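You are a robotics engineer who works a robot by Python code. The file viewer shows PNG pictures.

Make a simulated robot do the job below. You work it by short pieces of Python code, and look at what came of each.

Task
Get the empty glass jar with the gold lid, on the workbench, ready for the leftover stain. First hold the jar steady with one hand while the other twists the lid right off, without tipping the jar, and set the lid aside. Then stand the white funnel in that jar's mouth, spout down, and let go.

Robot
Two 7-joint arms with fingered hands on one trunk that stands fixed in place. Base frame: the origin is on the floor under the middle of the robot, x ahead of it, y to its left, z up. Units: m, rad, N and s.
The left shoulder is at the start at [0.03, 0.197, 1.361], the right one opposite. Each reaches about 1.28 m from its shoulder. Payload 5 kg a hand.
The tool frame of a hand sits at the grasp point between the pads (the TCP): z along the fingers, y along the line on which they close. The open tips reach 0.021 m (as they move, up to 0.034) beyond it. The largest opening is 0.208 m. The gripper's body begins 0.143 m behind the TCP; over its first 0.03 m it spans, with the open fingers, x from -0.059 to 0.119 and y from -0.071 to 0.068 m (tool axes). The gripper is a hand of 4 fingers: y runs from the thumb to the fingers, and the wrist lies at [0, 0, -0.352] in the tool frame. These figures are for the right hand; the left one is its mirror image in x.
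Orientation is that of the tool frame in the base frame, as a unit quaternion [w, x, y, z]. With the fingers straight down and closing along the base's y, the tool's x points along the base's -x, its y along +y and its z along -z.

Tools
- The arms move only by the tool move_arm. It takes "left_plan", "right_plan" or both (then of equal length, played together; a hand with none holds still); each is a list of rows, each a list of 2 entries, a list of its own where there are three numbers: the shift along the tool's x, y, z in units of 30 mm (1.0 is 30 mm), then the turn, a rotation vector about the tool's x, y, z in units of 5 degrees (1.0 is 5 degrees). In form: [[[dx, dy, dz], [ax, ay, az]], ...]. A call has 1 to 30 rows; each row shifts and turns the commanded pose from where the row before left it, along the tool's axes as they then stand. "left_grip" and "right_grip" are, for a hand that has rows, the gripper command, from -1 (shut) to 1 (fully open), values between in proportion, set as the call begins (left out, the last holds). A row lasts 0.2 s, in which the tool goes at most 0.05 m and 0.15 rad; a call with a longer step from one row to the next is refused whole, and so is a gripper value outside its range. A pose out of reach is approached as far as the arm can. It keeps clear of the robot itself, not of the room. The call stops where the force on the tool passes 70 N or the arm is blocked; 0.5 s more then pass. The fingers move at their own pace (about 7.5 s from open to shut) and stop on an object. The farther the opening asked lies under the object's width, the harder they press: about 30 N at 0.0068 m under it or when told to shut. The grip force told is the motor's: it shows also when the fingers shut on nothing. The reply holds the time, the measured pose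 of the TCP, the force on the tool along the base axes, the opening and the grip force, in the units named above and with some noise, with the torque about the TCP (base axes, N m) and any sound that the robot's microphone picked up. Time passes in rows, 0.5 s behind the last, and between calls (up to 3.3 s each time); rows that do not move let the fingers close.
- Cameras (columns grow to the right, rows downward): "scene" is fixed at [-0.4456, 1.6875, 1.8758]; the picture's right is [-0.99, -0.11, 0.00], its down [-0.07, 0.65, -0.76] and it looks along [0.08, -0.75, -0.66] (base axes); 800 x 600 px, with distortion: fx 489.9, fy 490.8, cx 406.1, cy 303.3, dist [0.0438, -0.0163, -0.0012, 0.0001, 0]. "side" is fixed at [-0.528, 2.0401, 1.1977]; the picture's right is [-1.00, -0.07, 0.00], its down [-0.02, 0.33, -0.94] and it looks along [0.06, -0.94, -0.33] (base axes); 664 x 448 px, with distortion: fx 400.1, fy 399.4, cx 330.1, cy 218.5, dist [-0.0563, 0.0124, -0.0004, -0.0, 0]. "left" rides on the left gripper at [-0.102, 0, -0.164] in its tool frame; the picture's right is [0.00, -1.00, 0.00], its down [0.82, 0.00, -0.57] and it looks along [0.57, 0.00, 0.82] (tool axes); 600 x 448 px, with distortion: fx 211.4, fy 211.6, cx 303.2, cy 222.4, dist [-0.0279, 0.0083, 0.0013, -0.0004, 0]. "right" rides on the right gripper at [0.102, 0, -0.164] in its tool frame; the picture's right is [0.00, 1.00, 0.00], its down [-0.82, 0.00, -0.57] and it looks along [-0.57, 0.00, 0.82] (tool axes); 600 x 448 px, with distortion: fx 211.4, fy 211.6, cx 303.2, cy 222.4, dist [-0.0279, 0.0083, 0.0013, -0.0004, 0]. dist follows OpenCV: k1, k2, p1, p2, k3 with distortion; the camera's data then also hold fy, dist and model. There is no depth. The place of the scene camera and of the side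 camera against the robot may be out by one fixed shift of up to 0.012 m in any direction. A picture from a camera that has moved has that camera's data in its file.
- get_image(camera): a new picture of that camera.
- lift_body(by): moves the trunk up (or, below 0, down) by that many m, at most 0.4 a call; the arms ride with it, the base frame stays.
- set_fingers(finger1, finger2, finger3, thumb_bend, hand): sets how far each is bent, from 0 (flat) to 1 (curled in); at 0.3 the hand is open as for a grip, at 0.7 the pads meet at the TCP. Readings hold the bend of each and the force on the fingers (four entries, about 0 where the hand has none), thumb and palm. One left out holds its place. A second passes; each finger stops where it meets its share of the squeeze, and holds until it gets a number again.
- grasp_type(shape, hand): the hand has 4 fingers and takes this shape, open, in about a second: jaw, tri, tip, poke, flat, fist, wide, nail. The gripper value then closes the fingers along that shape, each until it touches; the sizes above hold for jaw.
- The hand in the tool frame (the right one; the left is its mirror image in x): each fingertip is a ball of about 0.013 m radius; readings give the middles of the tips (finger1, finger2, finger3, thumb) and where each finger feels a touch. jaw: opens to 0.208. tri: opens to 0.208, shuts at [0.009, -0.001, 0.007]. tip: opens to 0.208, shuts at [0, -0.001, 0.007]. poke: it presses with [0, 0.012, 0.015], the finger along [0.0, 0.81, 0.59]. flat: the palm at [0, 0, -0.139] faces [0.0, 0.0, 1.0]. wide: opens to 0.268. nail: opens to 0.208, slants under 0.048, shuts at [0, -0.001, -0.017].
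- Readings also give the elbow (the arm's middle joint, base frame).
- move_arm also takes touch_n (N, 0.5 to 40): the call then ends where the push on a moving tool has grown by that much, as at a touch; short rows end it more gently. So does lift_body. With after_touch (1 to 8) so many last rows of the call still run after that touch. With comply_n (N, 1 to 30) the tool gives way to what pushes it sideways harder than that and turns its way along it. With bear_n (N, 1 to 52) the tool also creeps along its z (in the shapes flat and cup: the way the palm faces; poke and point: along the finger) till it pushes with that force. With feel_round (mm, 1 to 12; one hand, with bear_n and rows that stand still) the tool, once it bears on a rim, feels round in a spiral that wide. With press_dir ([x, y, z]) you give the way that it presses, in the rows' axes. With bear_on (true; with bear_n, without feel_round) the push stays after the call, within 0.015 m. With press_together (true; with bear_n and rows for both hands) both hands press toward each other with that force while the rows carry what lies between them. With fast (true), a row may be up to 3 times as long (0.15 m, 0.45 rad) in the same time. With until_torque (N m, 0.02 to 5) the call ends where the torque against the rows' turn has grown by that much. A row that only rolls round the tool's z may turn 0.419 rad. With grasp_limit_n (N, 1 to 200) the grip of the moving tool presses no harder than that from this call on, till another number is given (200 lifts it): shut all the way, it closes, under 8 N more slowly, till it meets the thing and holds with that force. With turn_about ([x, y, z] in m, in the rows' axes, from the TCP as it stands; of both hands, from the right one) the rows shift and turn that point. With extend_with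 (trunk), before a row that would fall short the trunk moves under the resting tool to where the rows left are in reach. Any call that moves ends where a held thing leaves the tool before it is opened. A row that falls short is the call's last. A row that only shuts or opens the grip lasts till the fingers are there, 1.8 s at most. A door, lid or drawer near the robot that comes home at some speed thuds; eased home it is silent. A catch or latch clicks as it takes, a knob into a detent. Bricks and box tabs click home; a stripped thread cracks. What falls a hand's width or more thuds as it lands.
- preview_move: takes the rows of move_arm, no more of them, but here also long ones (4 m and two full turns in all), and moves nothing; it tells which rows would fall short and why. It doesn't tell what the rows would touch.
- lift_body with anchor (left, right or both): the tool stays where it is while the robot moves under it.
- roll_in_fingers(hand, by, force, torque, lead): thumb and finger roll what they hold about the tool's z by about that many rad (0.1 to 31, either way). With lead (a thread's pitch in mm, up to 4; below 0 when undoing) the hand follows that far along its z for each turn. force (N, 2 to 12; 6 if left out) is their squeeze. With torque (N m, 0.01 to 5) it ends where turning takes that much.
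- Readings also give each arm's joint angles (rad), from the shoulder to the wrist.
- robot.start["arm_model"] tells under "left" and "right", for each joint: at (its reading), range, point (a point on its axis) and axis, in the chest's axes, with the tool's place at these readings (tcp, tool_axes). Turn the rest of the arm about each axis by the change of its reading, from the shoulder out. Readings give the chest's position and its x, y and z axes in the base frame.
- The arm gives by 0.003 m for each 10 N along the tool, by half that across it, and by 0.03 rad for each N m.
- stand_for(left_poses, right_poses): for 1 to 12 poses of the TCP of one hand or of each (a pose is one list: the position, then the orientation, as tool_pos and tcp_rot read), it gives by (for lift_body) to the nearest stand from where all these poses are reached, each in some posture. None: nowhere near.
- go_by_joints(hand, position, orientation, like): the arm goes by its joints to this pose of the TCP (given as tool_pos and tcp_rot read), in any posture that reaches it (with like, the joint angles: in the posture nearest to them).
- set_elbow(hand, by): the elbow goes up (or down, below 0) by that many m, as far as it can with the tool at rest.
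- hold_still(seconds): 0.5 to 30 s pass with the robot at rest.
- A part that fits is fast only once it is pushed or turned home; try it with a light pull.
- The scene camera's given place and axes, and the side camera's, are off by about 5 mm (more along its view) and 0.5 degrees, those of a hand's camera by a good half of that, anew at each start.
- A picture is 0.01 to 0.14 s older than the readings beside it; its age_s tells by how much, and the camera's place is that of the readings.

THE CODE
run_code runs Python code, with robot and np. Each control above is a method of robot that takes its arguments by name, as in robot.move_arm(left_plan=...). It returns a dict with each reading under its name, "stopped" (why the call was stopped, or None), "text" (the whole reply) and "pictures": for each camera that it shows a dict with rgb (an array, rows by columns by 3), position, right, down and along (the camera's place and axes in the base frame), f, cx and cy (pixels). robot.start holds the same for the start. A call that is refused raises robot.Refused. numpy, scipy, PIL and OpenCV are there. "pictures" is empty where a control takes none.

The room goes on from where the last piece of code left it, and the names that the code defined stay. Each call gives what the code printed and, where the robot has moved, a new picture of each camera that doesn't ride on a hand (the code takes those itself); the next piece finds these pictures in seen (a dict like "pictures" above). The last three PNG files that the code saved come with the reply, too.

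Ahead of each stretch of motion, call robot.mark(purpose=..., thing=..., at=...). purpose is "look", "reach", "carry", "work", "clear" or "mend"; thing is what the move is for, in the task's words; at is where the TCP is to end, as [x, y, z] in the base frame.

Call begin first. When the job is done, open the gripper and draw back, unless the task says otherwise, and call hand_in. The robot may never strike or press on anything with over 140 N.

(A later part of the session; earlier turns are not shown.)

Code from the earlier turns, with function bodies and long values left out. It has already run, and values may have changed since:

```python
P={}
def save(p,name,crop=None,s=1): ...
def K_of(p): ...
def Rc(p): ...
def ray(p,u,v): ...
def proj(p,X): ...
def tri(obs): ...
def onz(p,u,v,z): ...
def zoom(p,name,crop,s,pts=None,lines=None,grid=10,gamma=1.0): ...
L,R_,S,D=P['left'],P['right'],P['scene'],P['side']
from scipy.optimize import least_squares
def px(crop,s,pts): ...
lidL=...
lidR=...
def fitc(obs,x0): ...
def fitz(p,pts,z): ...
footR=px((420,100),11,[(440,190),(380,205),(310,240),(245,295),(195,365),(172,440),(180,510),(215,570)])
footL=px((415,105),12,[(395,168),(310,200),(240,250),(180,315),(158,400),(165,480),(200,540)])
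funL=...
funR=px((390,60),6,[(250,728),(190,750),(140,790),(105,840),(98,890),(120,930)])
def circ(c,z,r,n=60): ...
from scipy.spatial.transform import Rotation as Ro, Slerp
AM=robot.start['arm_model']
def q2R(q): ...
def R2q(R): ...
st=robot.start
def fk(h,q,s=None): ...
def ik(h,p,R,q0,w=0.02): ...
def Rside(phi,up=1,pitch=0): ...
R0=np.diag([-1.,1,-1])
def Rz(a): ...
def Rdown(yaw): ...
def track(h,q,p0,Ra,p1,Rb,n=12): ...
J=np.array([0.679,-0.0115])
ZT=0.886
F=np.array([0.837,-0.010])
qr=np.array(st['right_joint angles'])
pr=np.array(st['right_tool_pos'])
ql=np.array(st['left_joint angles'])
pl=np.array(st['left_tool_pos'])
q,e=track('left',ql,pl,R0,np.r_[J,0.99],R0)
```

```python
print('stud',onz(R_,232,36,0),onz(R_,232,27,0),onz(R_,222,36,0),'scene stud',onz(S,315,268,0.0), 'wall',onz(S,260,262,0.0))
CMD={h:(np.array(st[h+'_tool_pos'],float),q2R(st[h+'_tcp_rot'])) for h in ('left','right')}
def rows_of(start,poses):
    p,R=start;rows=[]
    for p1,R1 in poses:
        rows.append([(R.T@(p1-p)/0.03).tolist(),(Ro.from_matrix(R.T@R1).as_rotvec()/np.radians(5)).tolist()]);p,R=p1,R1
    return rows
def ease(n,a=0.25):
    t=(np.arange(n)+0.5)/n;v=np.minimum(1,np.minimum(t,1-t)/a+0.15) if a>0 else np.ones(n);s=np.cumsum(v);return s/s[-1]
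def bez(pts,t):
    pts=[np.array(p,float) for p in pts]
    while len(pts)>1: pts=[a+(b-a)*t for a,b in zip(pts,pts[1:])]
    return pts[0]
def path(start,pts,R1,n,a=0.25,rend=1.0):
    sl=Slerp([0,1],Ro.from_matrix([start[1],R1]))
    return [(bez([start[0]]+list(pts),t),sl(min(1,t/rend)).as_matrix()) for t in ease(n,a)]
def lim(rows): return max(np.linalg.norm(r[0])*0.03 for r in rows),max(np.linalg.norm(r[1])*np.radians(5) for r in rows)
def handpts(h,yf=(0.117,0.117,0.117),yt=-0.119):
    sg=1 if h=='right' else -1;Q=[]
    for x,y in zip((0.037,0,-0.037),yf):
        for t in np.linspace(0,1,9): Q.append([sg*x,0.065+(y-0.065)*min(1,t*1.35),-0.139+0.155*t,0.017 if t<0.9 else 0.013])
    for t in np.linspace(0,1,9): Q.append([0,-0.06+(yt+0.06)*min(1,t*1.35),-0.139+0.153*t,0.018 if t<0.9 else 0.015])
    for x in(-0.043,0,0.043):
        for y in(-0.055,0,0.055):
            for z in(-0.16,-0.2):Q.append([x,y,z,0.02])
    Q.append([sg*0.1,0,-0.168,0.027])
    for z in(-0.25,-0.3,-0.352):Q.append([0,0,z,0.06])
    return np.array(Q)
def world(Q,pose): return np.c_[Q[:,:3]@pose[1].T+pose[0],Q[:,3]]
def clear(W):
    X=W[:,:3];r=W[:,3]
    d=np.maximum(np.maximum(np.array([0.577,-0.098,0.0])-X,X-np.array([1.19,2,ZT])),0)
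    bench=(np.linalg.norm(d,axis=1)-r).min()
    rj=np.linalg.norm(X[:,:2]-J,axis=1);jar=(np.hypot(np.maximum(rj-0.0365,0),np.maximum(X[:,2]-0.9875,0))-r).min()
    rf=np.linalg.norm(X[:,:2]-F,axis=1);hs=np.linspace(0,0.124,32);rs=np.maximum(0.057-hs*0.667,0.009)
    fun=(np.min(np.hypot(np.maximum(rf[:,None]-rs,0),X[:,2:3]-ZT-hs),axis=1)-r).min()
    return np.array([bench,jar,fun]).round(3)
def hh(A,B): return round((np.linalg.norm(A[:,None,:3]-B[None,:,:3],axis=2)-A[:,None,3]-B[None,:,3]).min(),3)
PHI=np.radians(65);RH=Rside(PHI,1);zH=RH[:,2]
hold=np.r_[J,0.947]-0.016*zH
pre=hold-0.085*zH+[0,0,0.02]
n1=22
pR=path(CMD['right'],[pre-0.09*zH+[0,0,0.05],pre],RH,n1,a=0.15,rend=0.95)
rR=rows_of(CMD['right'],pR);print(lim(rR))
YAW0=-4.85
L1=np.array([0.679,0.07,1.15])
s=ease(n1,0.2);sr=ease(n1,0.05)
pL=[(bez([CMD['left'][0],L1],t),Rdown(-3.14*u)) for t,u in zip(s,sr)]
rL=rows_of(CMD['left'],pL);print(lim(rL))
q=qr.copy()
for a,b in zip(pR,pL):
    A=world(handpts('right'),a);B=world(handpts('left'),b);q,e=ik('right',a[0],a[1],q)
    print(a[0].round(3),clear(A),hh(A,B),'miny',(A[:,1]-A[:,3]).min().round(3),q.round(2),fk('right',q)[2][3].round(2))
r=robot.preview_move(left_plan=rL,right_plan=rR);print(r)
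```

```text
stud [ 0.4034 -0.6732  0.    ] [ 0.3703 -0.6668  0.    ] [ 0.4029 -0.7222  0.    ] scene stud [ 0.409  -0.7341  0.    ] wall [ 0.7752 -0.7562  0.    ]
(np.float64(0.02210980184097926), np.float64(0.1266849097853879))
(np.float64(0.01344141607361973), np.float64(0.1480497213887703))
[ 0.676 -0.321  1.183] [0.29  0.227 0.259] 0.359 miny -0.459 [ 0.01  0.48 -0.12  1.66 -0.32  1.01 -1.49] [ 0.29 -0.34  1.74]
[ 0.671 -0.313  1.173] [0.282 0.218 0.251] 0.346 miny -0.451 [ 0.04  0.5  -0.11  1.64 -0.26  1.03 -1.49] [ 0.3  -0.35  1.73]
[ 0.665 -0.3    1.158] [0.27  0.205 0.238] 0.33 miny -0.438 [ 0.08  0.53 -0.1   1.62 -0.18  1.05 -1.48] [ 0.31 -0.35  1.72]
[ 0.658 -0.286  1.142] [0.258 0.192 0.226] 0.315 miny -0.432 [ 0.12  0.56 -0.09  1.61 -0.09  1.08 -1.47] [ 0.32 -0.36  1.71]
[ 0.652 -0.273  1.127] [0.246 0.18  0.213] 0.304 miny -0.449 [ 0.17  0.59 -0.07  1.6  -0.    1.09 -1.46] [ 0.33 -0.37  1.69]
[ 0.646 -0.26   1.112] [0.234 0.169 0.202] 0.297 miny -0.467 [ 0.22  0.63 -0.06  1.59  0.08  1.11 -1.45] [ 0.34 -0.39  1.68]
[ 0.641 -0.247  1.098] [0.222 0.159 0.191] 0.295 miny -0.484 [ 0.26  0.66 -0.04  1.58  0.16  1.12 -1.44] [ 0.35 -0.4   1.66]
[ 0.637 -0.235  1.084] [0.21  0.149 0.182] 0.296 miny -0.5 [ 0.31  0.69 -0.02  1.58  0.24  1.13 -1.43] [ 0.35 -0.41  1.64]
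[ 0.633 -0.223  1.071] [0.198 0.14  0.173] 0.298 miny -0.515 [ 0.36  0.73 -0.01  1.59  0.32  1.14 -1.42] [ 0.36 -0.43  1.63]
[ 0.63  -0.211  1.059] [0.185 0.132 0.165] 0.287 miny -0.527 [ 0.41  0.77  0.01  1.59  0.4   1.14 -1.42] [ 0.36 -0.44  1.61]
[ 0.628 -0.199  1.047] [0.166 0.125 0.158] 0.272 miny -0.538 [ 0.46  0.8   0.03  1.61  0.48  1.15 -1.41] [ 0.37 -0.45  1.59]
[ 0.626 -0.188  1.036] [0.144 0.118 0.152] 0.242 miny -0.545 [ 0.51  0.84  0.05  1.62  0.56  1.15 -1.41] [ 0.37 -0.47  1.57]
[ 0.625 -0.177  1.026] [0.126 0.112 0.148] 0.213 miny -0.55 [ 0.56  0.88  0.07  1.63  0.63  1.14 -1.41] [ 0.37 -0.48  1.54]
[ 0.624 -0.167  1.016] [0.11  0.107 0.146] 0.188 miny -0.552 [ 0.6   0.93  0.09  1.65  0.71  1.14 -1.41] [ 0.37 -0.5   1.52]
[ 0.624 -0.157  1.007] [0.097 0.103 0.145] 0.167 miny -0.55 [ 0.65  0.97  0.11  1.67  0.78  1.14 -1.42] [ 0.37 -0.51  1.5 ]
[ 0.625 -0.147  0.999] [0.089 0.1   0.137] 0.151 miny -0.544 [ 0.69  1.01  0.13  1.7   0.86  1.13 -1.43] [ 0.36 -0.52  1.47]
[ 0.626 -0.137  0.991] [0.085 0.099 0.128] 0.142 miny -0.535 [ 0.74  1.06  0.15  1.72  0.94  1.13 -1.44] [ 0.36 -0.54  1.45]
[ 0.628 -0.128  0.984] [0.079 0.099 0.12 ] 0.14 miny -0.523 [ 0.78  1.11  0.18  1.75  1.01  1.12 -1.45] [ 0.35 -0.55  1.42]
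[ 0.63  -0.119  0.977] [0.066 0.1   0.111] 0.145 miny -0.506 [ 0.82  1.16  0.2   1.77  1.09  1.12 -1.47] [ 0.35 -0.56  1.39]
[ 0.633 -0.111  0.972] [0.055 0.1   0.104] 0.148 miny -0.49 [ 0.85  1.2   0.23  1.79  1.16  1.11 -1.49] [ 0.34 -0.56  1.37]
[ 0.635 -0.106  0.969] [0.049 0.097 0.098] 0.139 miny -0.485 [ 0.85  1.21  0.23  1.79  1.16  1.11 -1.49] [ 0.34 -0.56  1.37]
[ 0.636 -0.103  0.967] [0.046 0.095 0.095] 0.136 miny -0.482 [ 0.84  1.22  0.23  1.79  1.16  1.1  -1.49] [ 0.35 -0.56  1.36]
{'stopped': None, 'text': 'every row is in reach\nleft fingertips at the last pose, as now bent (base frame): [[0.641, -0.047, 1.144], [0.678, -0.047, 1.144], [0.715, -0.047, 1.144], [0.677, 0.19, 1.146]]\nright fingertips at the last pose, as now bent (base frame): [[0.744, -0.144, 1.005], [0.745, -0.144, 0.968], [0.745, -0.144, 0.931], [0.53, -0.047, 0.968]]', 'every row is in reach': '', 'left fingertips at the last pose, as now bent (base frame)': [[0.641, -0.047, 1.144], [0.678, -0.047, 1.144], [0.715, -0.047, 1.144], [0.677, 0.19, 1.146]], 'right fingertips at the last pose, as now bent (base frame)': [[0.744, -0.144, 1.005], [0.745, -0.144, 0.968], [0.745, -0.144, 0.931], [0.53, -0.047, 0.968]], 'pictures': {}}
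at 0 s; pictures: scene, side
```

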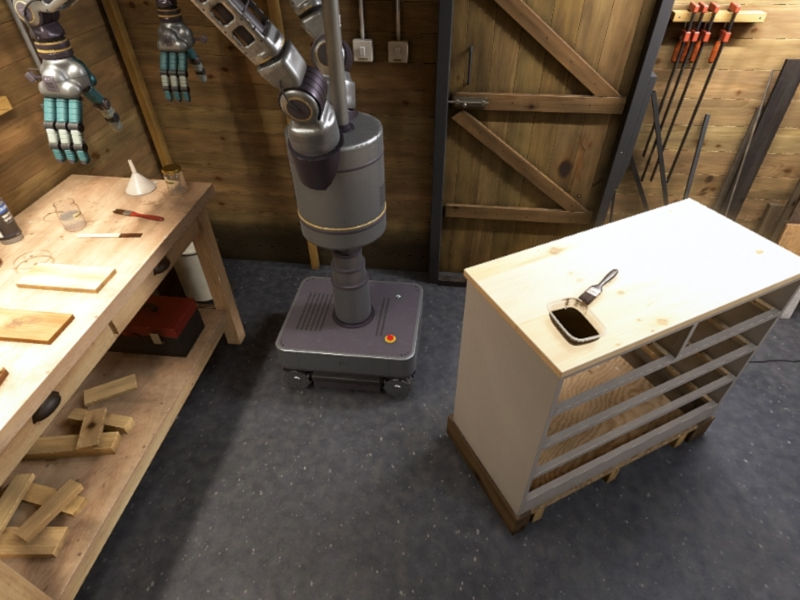

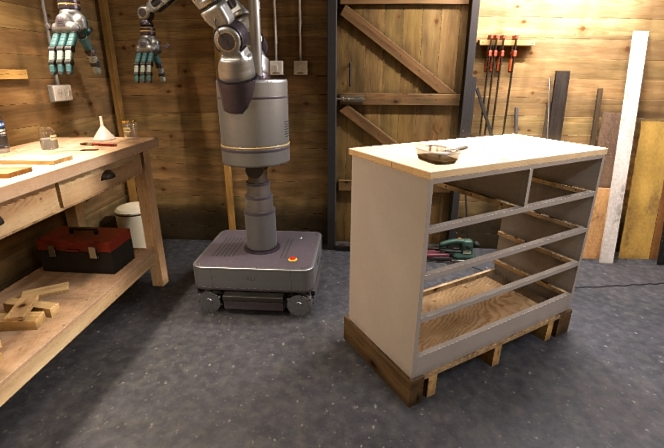

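```python
zoom(R_,'r.png',(130,0,280,100),8,gamma=0.7)
stud=[np.array([[x,y,z] for z in np.linspace(0,1.6,60)]) for x,y in((0.37,-0.67),(0.405,-0.67))]
zoom(S,'s.png',(180,0,420,300),4,lines=stud,grid=20,gamma=0.7)
zoom(D,'sd.png',(120,0,320,250),4,lines=stud,grid=20,gamma=0.7)
```

```text
at 0 s; pictures: r.png, s.png, sd.png
```

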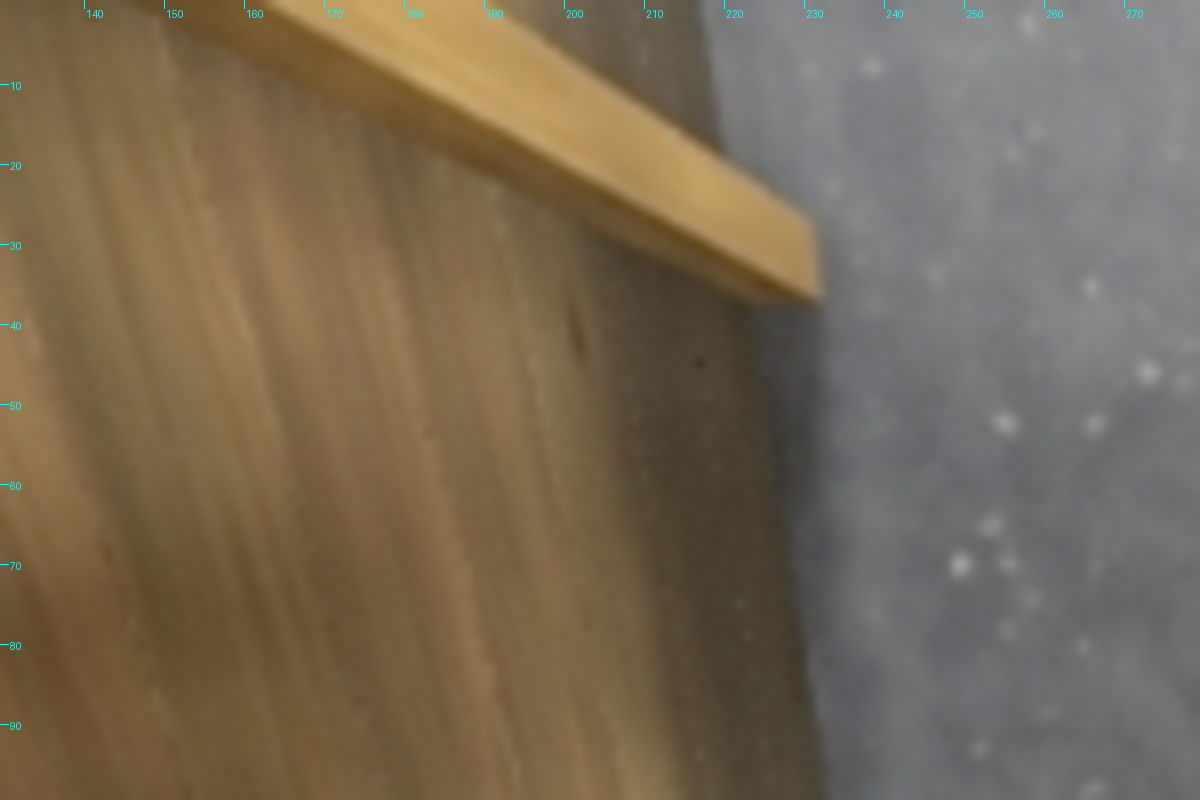

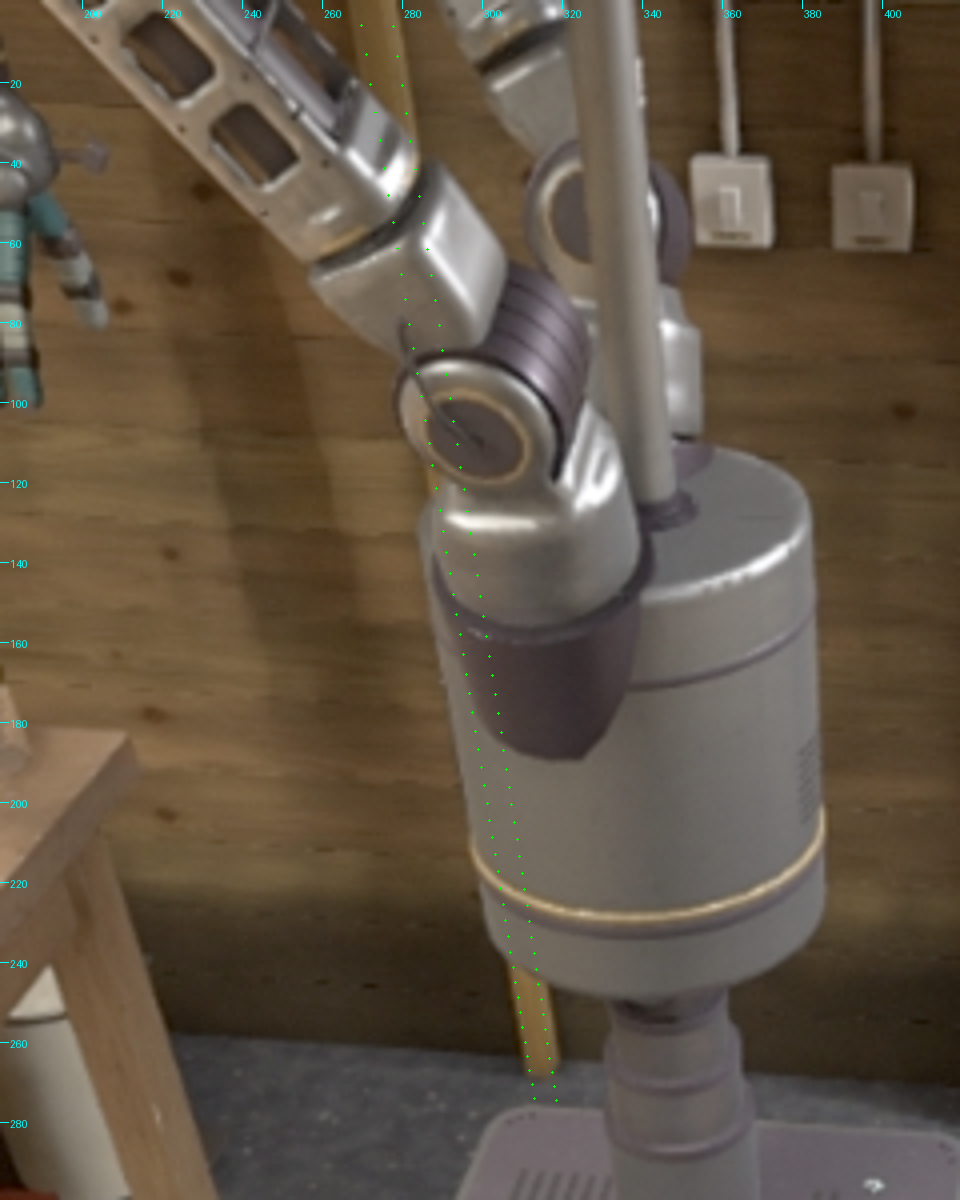

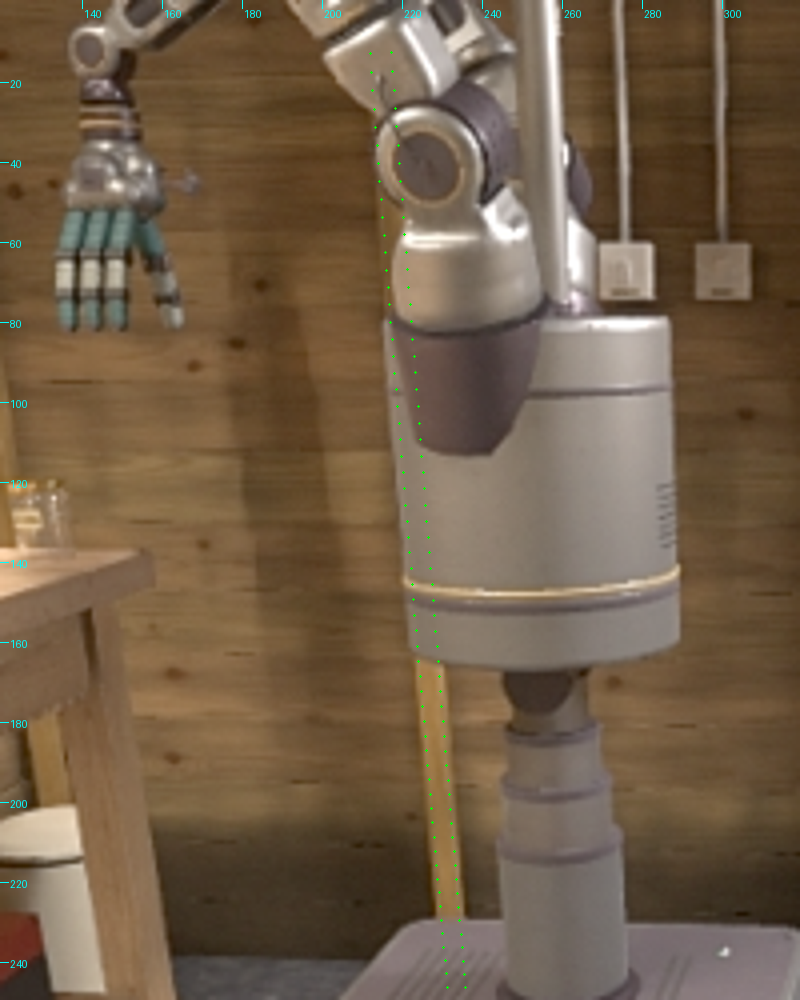

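```python
def show(r,hands=('left','right')):
    print('stopped:',r['stopped'],'clock',r['clock'],'chest',r.get('chest position'))
    for h in hands:
        print(h,{k[len(h)+1:]:v for k,v in r.items() if k.startswith(h+'_')})
        dp=np.array(r[h+'_tool_pos'])-CMD[h][0];dr=Ro.from_matrix(q2R(r[h+'_tcp_rot'])@CMD[h][1].T).as_rotvec()
        print('   meas-cmd',dp.round(4),dr.round(3))
    for k,v in r.items():
        if not k.startswith(('left_','right_')) and k not in('stopped','text','clock','pictures','chest position','chest axes','trunk travel left (down, up)'):print(k,v)
def go(pl=None,pr=None,**kw):
    global st
    a={}
    if pl is not None:a['left_plan']=rows_of(CMD['left'],pl)
    if pr is not None:a['right_plan']=rows_of(CMD['right'],pr)
    r=robot.move_arm(**a,**kw);st=r
    for h,p in(('left',pl),('right',pr)):
        if p is not None:
            CMD[h]=p[-1] if not r['stopped'] else (np.array(r[h+'_tool_pos']),q2R(r[h+'_tcp_rot']))
    show(r);return r
def pics(*cs): return {c:robot.get_image(camera=c)['pictures'][c] for c in cs}
Rmid=Slerp([0,1],Ro.from_matrix([R0,RH]))(0.8).as_matrix()
n=17
pR=path(CMD['right'],[[0.64,-0.19,1.07],[0.632,-0.125,1.0]],Rmid,n,a=0.2)
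pL=[(bez([CMD['left'][0],[0.681,0.11,1.17]],t),Rdown(-2.45*u)) for t,u in zip(ease(n,0.2),ease(n,0.04))]
print(lim(rows_of(CMD['right'],pR)),lim(rows_of(CMD['left'],pL)))
print(min(hh(world(handpts('right'),a),world(handpts('left'),b)) for a,b in zip(pR,pL)),np.min([clear(world(handpts('right'),a)) for a in pR],0))
robot.mark(purpose='reach',thing='empty glass jar with the gold lid',at=hold.tolist())
r=go(pL,pR)
P1=pics('left','right')
save(P1['left'],'l.png',None,2);save(P1['right'],'r.png',None,2)
```

```text
(np.float64(0.02340728736745333), np.float64(0.12990421443694983)) (np.float64(0.014362767171666048), np.float64(0.14608909154682592))
0.116 [0.083 0.087 0.12 ]
stopped: None clock 4.6 chest [0.0056, -0.0016, 1.3595]
left {'tool_pos': [0.6801, 0.1103, 1.1726], 'tcp_rot': [0.0, 0.94, 0.342, -0.001], 'ft_force': [-1.0, 0.0, 0.5], 'ft_torque': [0.02, -0.04, -0.01], 'width': 0.2079, 'finger_force': 0.1, 'shape': 'jaw', 'bend': [0.3, 0.3, 0.3, 0.3], 'finger forces': [0.0, 0.1, 0.0, 0.1, 0.1, 0.0], 'fingertips': [[-0.0366, 0.1167, 0.0081], [-0.0004, 0.1164, 0.0082], [0.0372, 0.1177, 0.0086], [-0.0006, -0.12, 0.006]], 'joint angles': [0.08, 0.597, 0.398, 1.707, -0.644, 1.072, -0.237], 'elbow': [0.3298, 0.3319, 1.7067]}
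   meas-cmd [-0.0009  0.0003  0.0026] [-0.001  0.002  0.006]
right {'tool_pos': [0.6306, -0.1244, 1.0009], 'tcp_rot': [-0.334, 0.521, 0.585, 0.525], 'ft_force': [-0.8, -0.6, -0.1], 'ft_torque': [-0.04, -0.01, -0.03], 'width': 0.2082, 'finger_force': 0.0, 'shape': 'jaw', 'bend': [0.3, 0.3, 0.3, 0.3], 'finger forces': [0.0, 0.0, 0.0, 0.1, 0.0, 0.1], 'fingertips': [[0.0368, 0.1167, 0.0092], [-0.0006, 0.1153, 0.0093], [-0.0366, 0.116, 0.01], [-0.0006, -0.1185, 0.0054]], 'joint angles': [0.681, 1.011, 0.152, 1.731, 0.894, 1.1, -1.442], 'elbow': [0.368, -0.5229, 1.4739]}
   meas-cmd [-0.0014  0.0006  0.0009] [ 0.006 -0.002  0.   ]
left joints allow a turn about the tool's z of [2.967, -4.538]
right joints allow a turn about the tool's z of [4.538, -2.967]
at 5 s; pictures: scene, side, l.png, r.png
```

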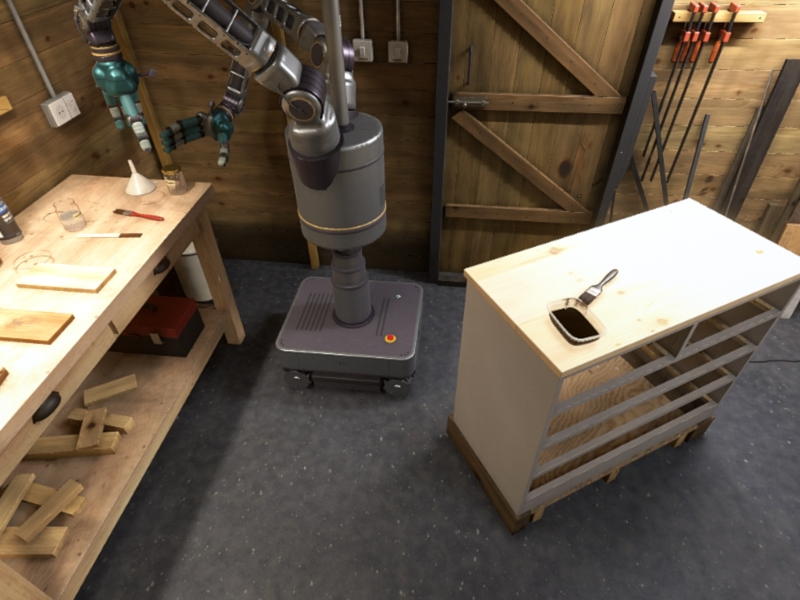

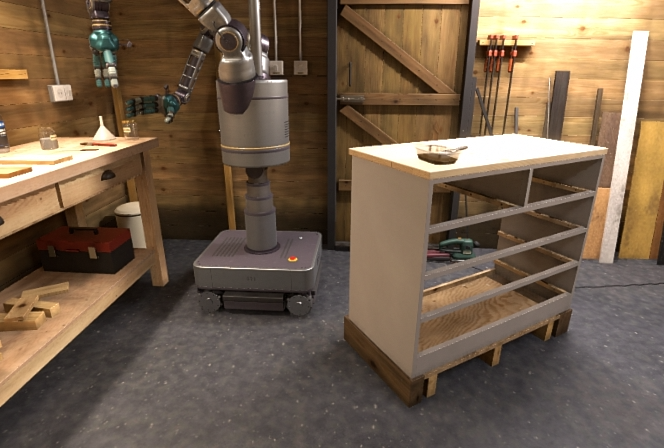

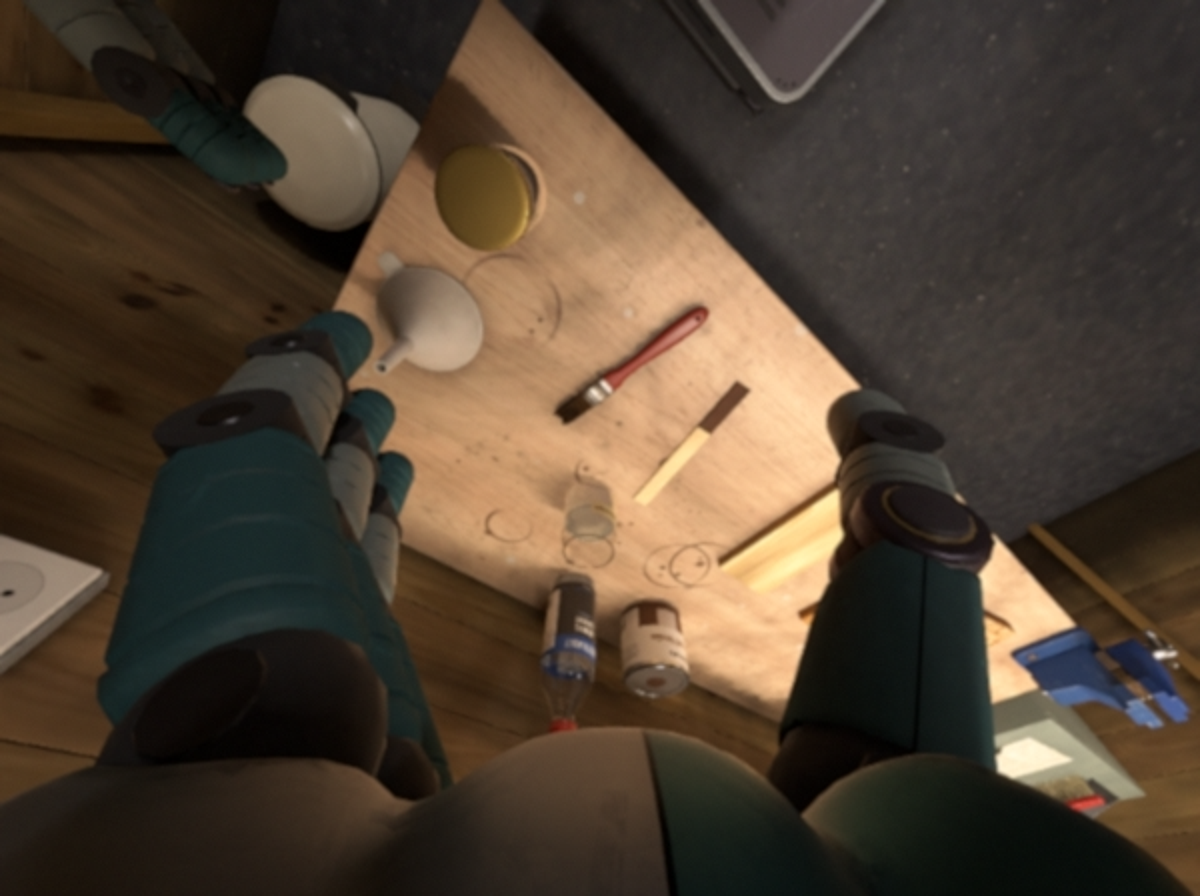

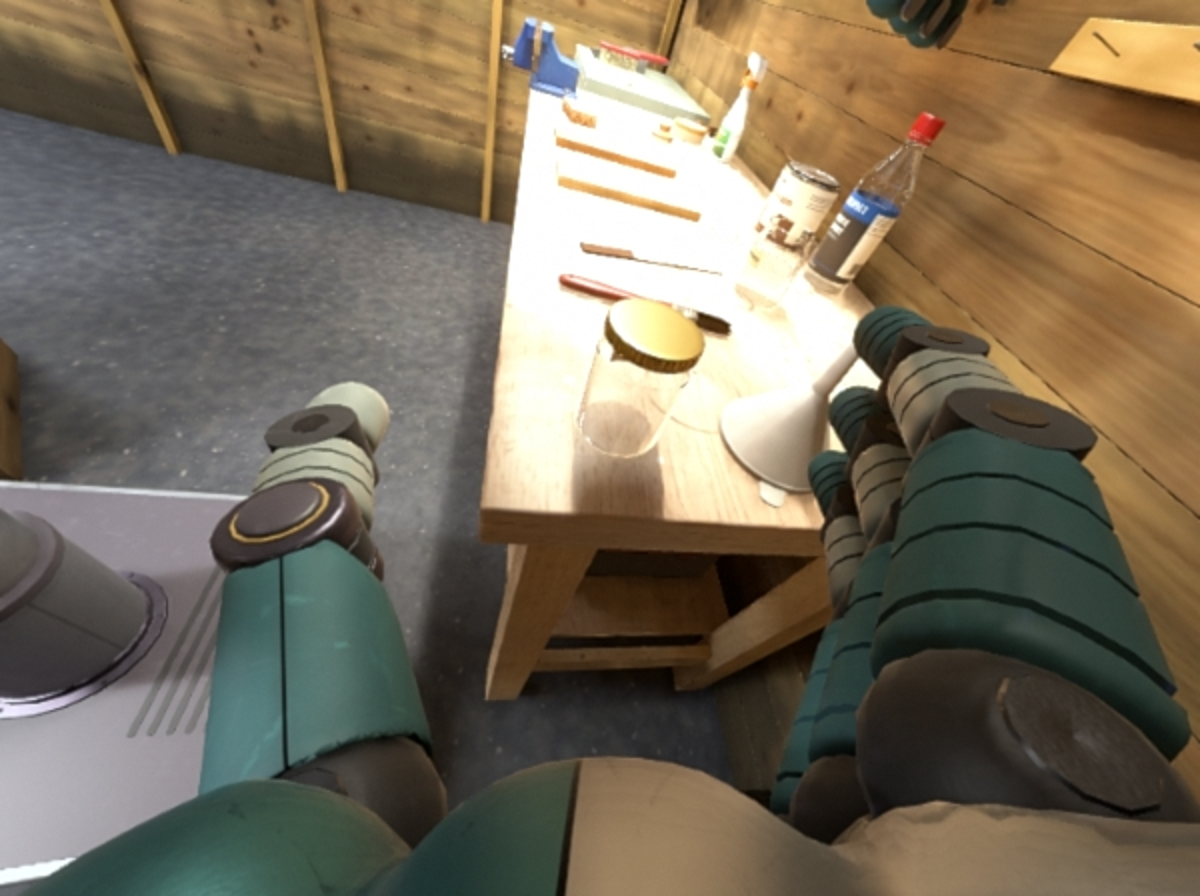

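```python
def model(): return [circ(J,0.9875,0.034),circ(J,0.976,0.034),circ(J,ZT,0.0365),circ(F,ZT,0.057),circ(F,1.01,0.0065,12),np.array([[0.577,y,ZT] for y in np.linspace(-0.098,0.1,30)]),np.array([[x,-0.098,ZT] for x in np.linspace(0.577,0.9,40)])]
zoom(P1['right'],'r.png',(230,135,430,275),6,lines=model(),gamma=1.5)
zoom(P1['right'],'r2.png',(275,140,365,235),11,gamma=2)
zoom(P1['left'],'l.png',(170,55,300,200),8,lines=model(),gamma=0.7)
```

```text
at 5 s; pictures: r.png, r2.png, l.png
```

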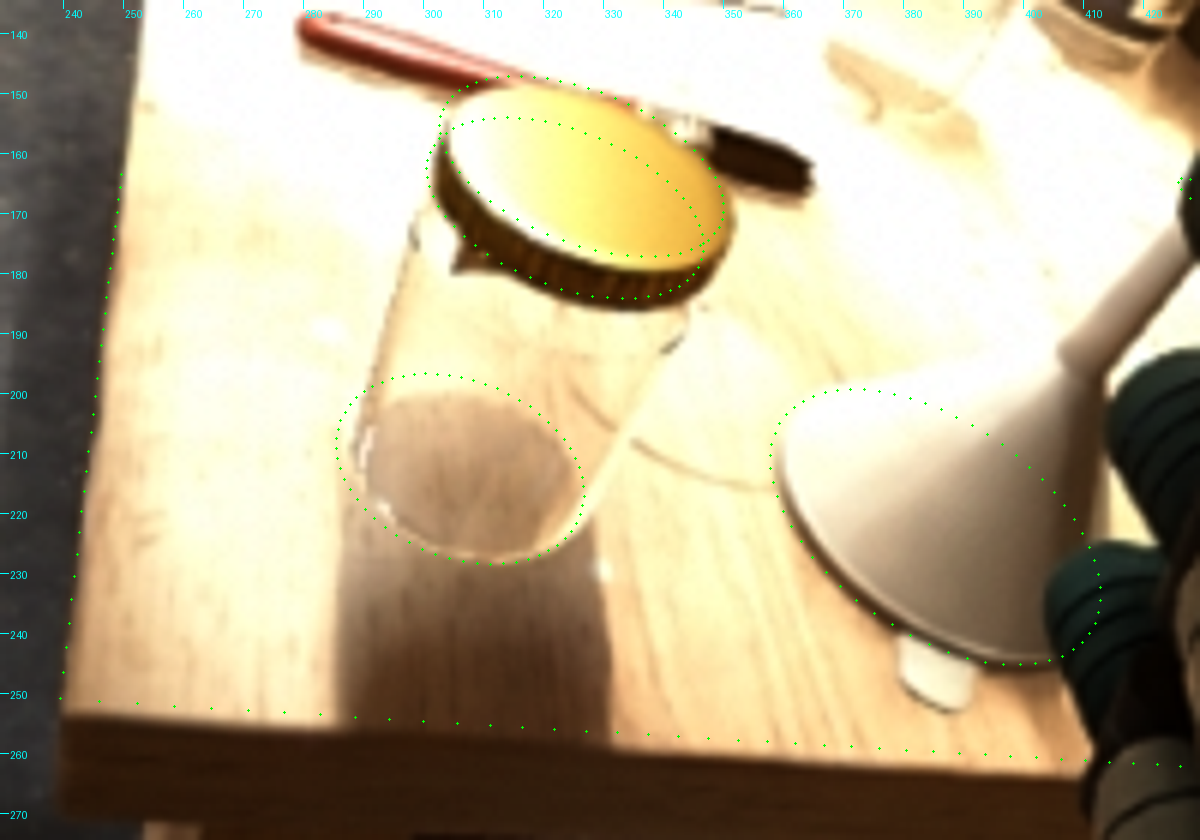

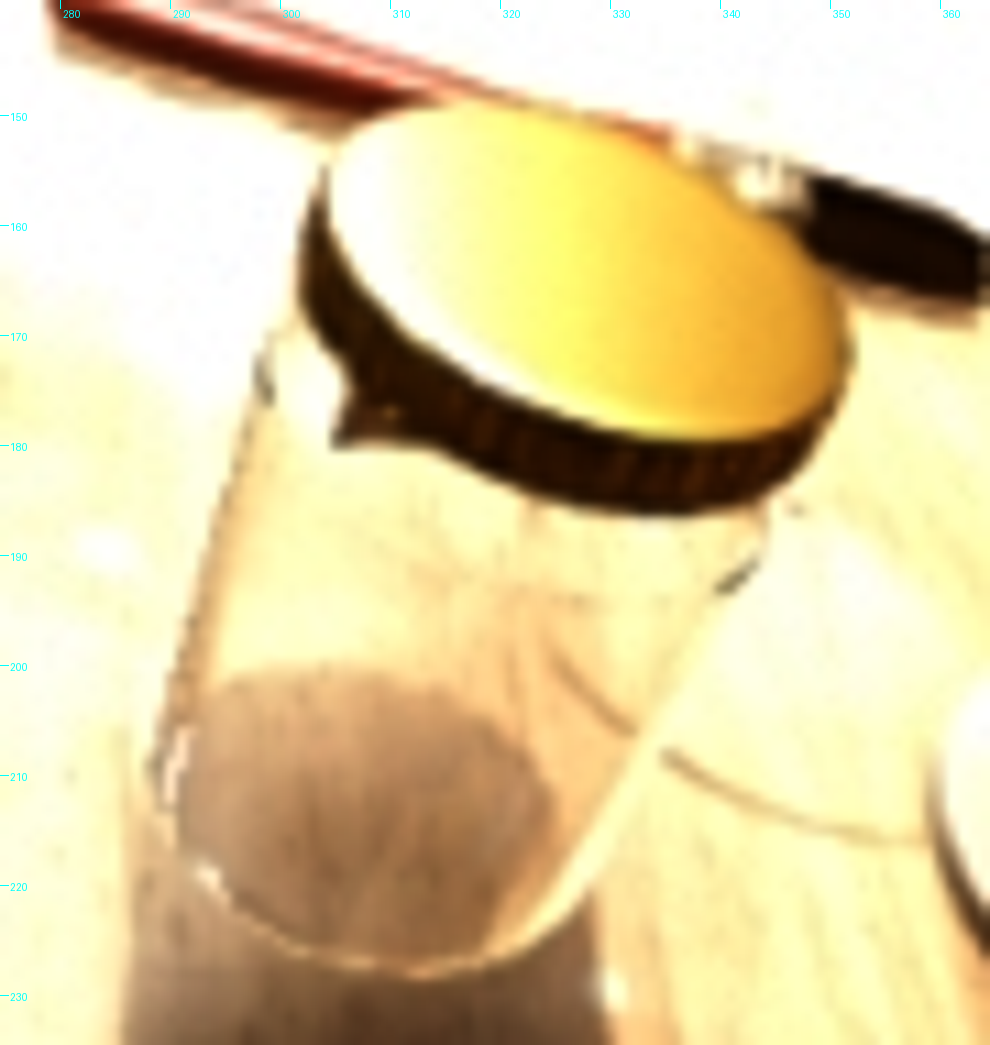

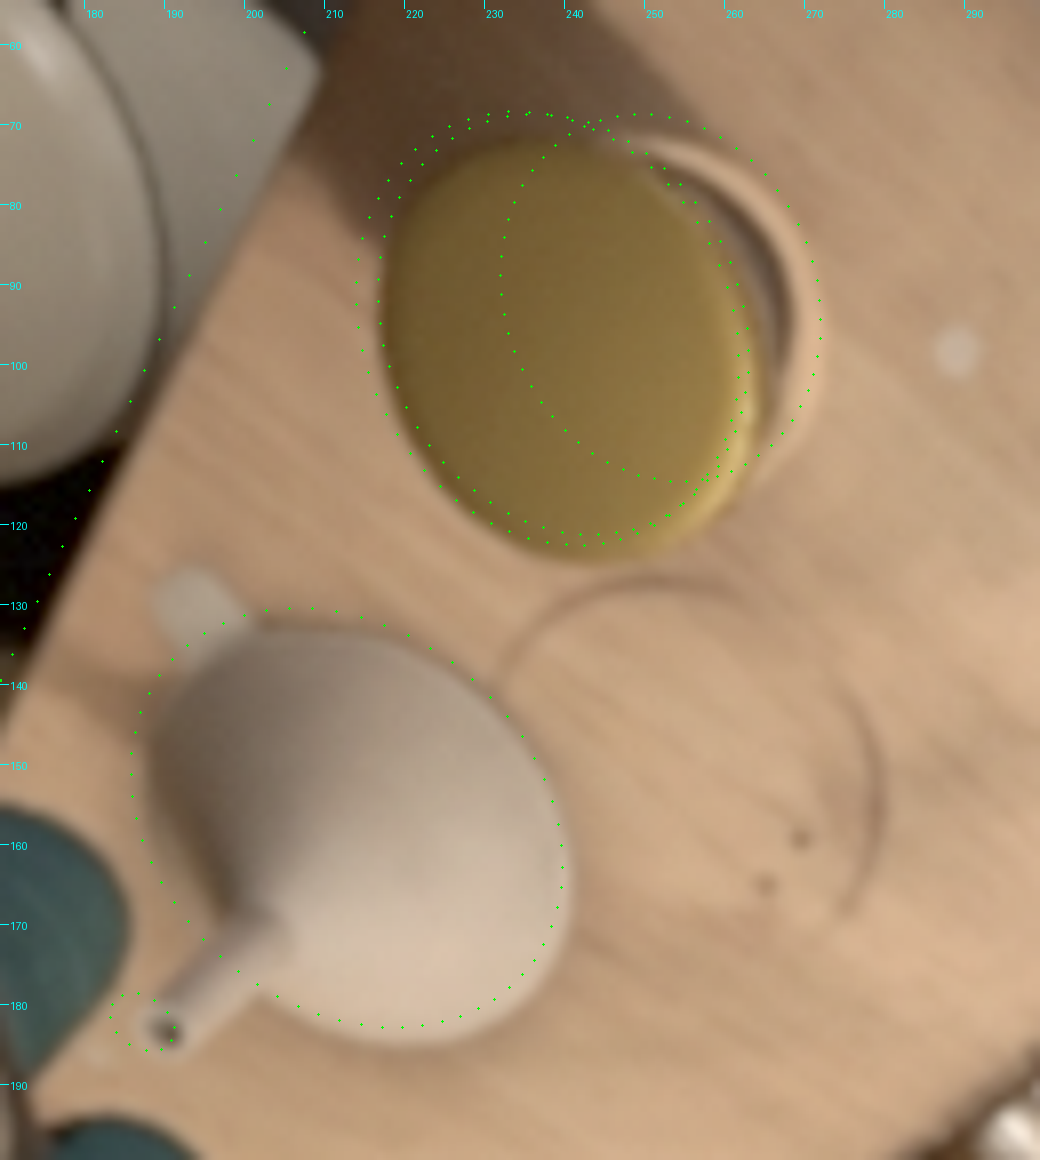

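```python
L1,R1=P1['left'],P1['right']
V={'L0':('left',L),'R0':('right',R_),'L1':('left',L1),'R1':('right',R1)}
def refine(p,u,v,sign=1,rad=4):
    g=np.asarray(p['rgb']).astype(float)[...,2]
    u0,v0=int(round(u)),int(round(v));w=g[v0-rad-2:v0+rad+3,u0-rad-2:u0+rad+3]*sign
    w=w-np.median(np.r_[w[0],w[-1],w[:,0],w[:,-1]]);w=np.maximum(w-0.4*w.max(),0)
    yy,xx=np.mgrid[:w.shape[0],:w.shape[1]];return (u0-rad-2+(w*xx).sum()/w.sum(),v0-rad-2+(w*yy).sum()/w.sum())
feat={'corner':{'L0':(460,176.8),'R0':(426,77),'R1':(240,253.3)},
'spot1':{'L0':(460.5,118.5),'R0':(431.5,152),'R1':(330,229.3)},
'spot2':{'L0':refine(L,413.5,151.5),'R0':(484.8,115.7),'L1':(289,98.5),'R1':(284,189)},
'spot3':{'L0':refine(L,373,129),'R0':refine(R_,522.5,142),'L1':refine(L1,314,156)},
'd1':{'L0':(413.7,84.8),'L1':(265.2,165)},'d2':{'L0':(412,94.3),'L1':(269.5,159.2)}}
print(feat['spot3'],feat['spot2'])
circs={'lid':{'L0':lidL,'R0':lidR,
 'R1':px((275,140),11,[(328,190),(345,255),(400,320),(490,382),(590,422),(700,440),(790,424),(838,385),(850,330),(815,255),(740,190),(640,135),(520,102),(430,103),(360,128)]),
 'L1':px((170,55),8,[(520,135),(450,155),(400,215),(378,310),(392,410),(440,495),(510,548),(590,567),(670,552),(725,505)])},
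 'fun':{'L0':funL,'R0':funR,'L1':px((170,55),8,[(300,628),(400,637),(490,690),(550,770),(577,880),(555,970),(490,1030),(410,1047),(330,1032),(150,770),(175,680)]),
 'R1':px((230,135),6,[(781,470),(797,525),(840,583),(900,630),(975,660),(1030,666)])}}
def corr(p,c):
    q=dict(p);R=Rc(p);R2=R@Ro.from_rotvec(c[3:]).as_matrix()
    q['position']=np.array(p['position'])+R@c[:3];q['right'],q['down'],q['along']=R2.T;return q
def BA():
    names=list(feat);vs=list(V)
    def unpack(x):
        C={'left':x[:6],'right':x[6:12]};zt=x[12];lid=x[13:17];fun=x[17:20];sp=x[20]
        k=21+2*len(names)
        return C,zt,lid,fun,sp,x[21:k].reshape(-1,2),x[k:].reshape(-1,6)
    def res(x):
        C,zt,lid,fun,sp,XY,E=unpack(x);W={k:corr(V[k][1],C[V[k][0]]+E[i]) for i,k in enumerate(vs)};o=[]
        for nme,xy in zip(names,XY):
            for k,uv in feat[nme].items(): o+=list((proj(W[k],[*xy,zt])[0]-uv)/0.4)
        for nme,(c,z,r) in {'lid':(lid[:2],lid[2],lid[3]),'fun':(fun[:2],zt+0.001,fun[2])}.items():
            for k,pts in circs[nme].items():
                sc=np.linalg.norm(W[k]['position']-np.r_[c,z])/211*0.7
                o+=[(np.linalg.norm(onz(W[k],u,v,z)[:2]-c)-r)/sc for u,v in pts]
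        for k,uv in spout.items(): o+=list((proj(W[k],[*fun[:2],sp])[0]-uv)/0.6)
        for h in C:o+=list(C[h][:3]/0.002)+list(C[h][3:]/0.004)
        o+=list((E/np.array([.0005]*3+[.001]*3)).ravel())
        return np.array(o)
    x0=np.r_[np.zeros(12),ZT,J,0.9875,0.034,F,0.057,1.01,np.concatenate([onz(V[list(feat[n])[0]][1],*list(feat[n].values())[0],ZT)[:2] for n in names]),np.zeros(6*len(vs))]
    r=least_squares(res,x0,x_scale=0.001);sd=np.sqrt(np.diag(np.linalg.inv(r.jac.T@r.jac)))
    print('rms',np.sqrt(np.mean(r.fun**2)));print(unpack(r.x)[:6]);print('sd',sd[12:21]);return unpack(r.x)
spout={'L0':(530.3,37),'L1':(190.2,183.2)}
B=BA()
```

```text
{'L0': (np.float64(371.1360594795539), np.float64(130.87434944237918)), 'R0': (np.float64(523.3834586466165), np.float64(140.71052631578948)), 'L1': (np.float64(313.7531055900621), np.float64(156.16925465838509))} {'L0': (np.float64(413.9492385786802), np.float64(151.3020304568528)), 'R0': (484.8, 115.7), 'L1': (289, 98.5), 'R1': (284, 189)}
rms 0.7403849720033396
({'left': array([-0.0007, -0.0014, -0.001 ,  0.0011, -0.002 , -0.0012]), 'right': array([-0.0015, -0.0004,  0.002 , -0.001 ,  0.0005,  0.0023])}, np.float64(0.881696771344705), array([ 0.6809, -0.0109,  0.9842,  0.0345]), array([ 0.8398, -0.0088,  0.0574]), np.float64(1.0062247542034697), array([[ 0.5774, -0.0981],
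       [ 0.7163, -0.0416],
       [ 0.6423,  0.0433],
       [ 0.6911,  0.153 ],
       [ 0.7784,  0.0828],
       [ 0.7615,  0.082 ]]))
sd [0.0013 0.0007 0.0006 0.0011 0.0002 0.0009 0.0008 0.0004 0.0016]
at 5 s; pictures: none, as the robot has not moved
```

```python
CC=B[0];ZT=0.882;J=B[2][:2].copy();ZL=0.9842;F=B[3][:2].copy()
def pics(*cs): 
    o={}
    for c in cs:
        p=robot.get_image(camera=c)['pictures'][c];o[c]=corr(p,CC[c]) if c in CC else p;o[c]['raw']=p
    return o
hold=np.r_[J,0.942]-0.016*zH
n=19
pR=path(CMD['right'],[hold-0.07*zH+[0,0,0.015],hold],RH,n,a=0.25,rend=0.6)
YAW=-5.19
pL=[(bez([CMD['left'][0],np.r_[J,1.13],np.r_[J,1.045]],t),Rdown(-2.45+(YAW+2.45)*u)) for t,u in zip(ease(n,0.2),ease(n,0.04))]
print(lim(rows_of(CMD['right'],pR)),lim(rows_of(CMD['left'],pL)))
for i,(a,b) in enumerate(zip(pR,pL)):
    y=max(0.117-0.0028*(i-1),0.063)
    A=world(handpts('right'),a);Bq=world(handpts('left',(y,y,y),-y),b)
    print(i,clear(A),clear(Bq),hh(A,Bq))
print(robot.preview_move(left_plan=rows_of(CMD['left'],pL),right_plan=rows_of(CMD['right'],pR))['text'])
```

```text
(np.float64(0.008650896975215063), np.float64(0.05057578421221413)) (np.float64(0.014090791747610137), np.float64(0.14718688153802786))
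0 [0.085 0.086 0.122] [0.258 0.152 0.146] 0.11
1 [0.084 0.085 0.12 ] [0.255 0.149 0.147] 0.109
2 [0.082 0.084 0.116] [0.251 0.145 0.149] 0.107
3 [0.08  0.083 0.11 ] [0.245 0.139 0.155] 0.099
4 [0.076 0.082 0.104] [0.239 0.133 0.163] 0.094
5 [0.067 0.081 0.098] [0.233 0.127 0.172] 0.095
6 [0.059 0.081 0.091] [0.226 0.122 0.182] 0.1
7 [0.051 0.081 0.085] [0.219 0.117 0.183] 0.107
8 [0.043 0.08  0.078] [0.212 0.111 0.161] 0.116
9 [0.036 0.079 0.071] [0.204 0.106 0.141] 0.119
10 [0.028 0.078 0.064] [0.196 0.099 0.122] 0.108
11 [0.023 0.076 0.056] [0.187 0.093 0.105] 0.102
12 [0.019 0.073 0.048] [0.179 0.085 0.09 ] 0.097
13 [0.014 0.071 0.04 ] [0.17  0.077 0.079] 0.091
14 [0.011 0.069 0.032] [0.16  0.068 0.072] 0.08
15 [0.009 0.068 0.025] [0.151 0.058 0.069] 0.062
16 [0.007 0.066 0.02 ] [0.143 0.05  0.07 ] 0.049
17 [0.006 0.065 0.016] [0.137 0.044 0.076] 0.043
18 [0.006 0.065 0.014] [0.134 0.04  0.082] 0.04
every row is in reach
left fingertips at the last pose, as now bent (base frame): [[0.592, 0.075, 1.039], [0.575, 0.043, 1.039], [0.558, 0.01, 1.039], [0.786, -0.066, 1.042]]
right fingertips at the last pose, as now bent (base frame): [[0.782, -0.066, 0.981], [0.782, -0.066, 0.944], [0.782, -0.066, 0.907], [0.568, 0.031, 0.944]]
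at 5 s; pictures: scene, side
```

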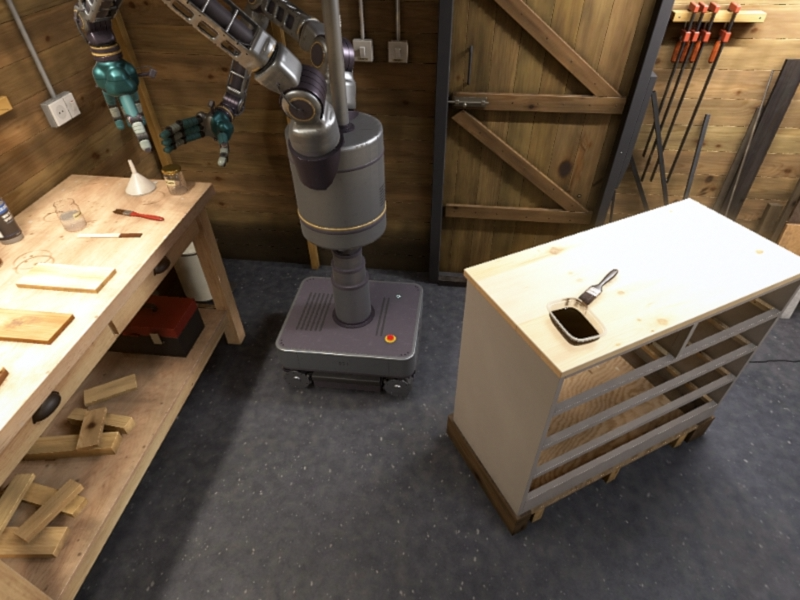

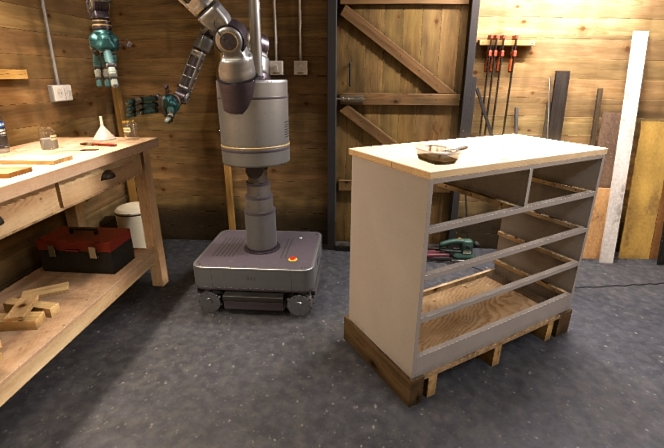

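```python
robot.mark(purpose='reach',thing='empty glass jar with the gold lid',at=hold.tolist())
def gv(w): return float(np.clip(2*w/0.208-1,-1,1))
r=go(pL,pR,left_grip=gv(0.096))
P2=pics('left','right')
def model(): return [circ(J,ZL,0.0345),circ(J,ZL-0.0115,0.0345),circ(J,ZT,0.035),circ(F,ZT,0.0574),circ(F,1.006,0.0065,12)]
zoom(P2['left'],'l.png',(0,0,600,448),2,lines=model(),grid=50,gamma=0.7);zoom(P2['right'],'r.png',(0,0,600,448),2,lines=model(),grid=50)
```

```text
stopped: None clock 9.0 chest [0.0059, -0.002, 1.3596]
left {'tool_pos': [0.6798, -0.0104, 1.0477], 'tcp_rot': [0.0, -0.521, 0.854, -0.001], 'ft_force': [-0.4, 0.3, -0.7], 'ft_torque': [0.03, -0.01, 0.02], 'width': 0.0953, 'finger_force': 0.2, 'shape': 'jaw', 'bend': [0.52, 0.52, 0.52, 0.52], 'finger forces': [0.0, 0.1, 0.0, 0.0, 0.0, 0.0], 'fingertips': [[-0.0369, 0.0604, 0.0091], [0.0004, 0.0611, 0.0095], [0.0366, 0.0613, 0.0089], [-0.0001, -0.0628, 0.0057]], 'joint angles': [0.223, 0.99, 0.787, 1.689, -1.114, 1.155, -2.541], 'elbow': [0.4421, 0.338, 1.5608]}
   meas-cmd [-0.0011  0.0005  0.0027] [-0.002 -0.001  0.002]
right {'tool_pos': [0.6748, -0.025, 0.9433], 'tcp_rot': [-0.378, 0.595, 0.38, 0.598], 'ft_force': [0.0, 0.0, 0.2], 'ft_torque': [0.02, 0.02, -0.04], 'width': 0.2082, 'finger_force': 0.0, 'shape': 'jaw', 'bend': [0.3, 0.3, 0.3, 0.3], 'finger forces': [0.0, 0.0, 0.0, 0.1, 0.1, 0.1], 'fingertips': [[0.0368, 0.1167, 0.0092], [-0.0006, 0.1153, 0.0093], [-0.0366, 0.116, 0.01], [-0.0006, -0.1185, 0.0054]], 'joint angles': [0.777, 1.319, 0.304, 1.745, 1.239, 0.998, -1.548], 'elbow': [0.3753, -0.5261, 1.3247]}
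   meas-cmd [0.0006 0.0004 0.0013] [-0.    -0.005 -0.002]
left joints allow a turn about the tool's z of [0.524, -6.283]
right joints allow a turn about the tool's z of [4.538, -2.967]
at 9 s; pictures: scene, side, l.png, r.png
```

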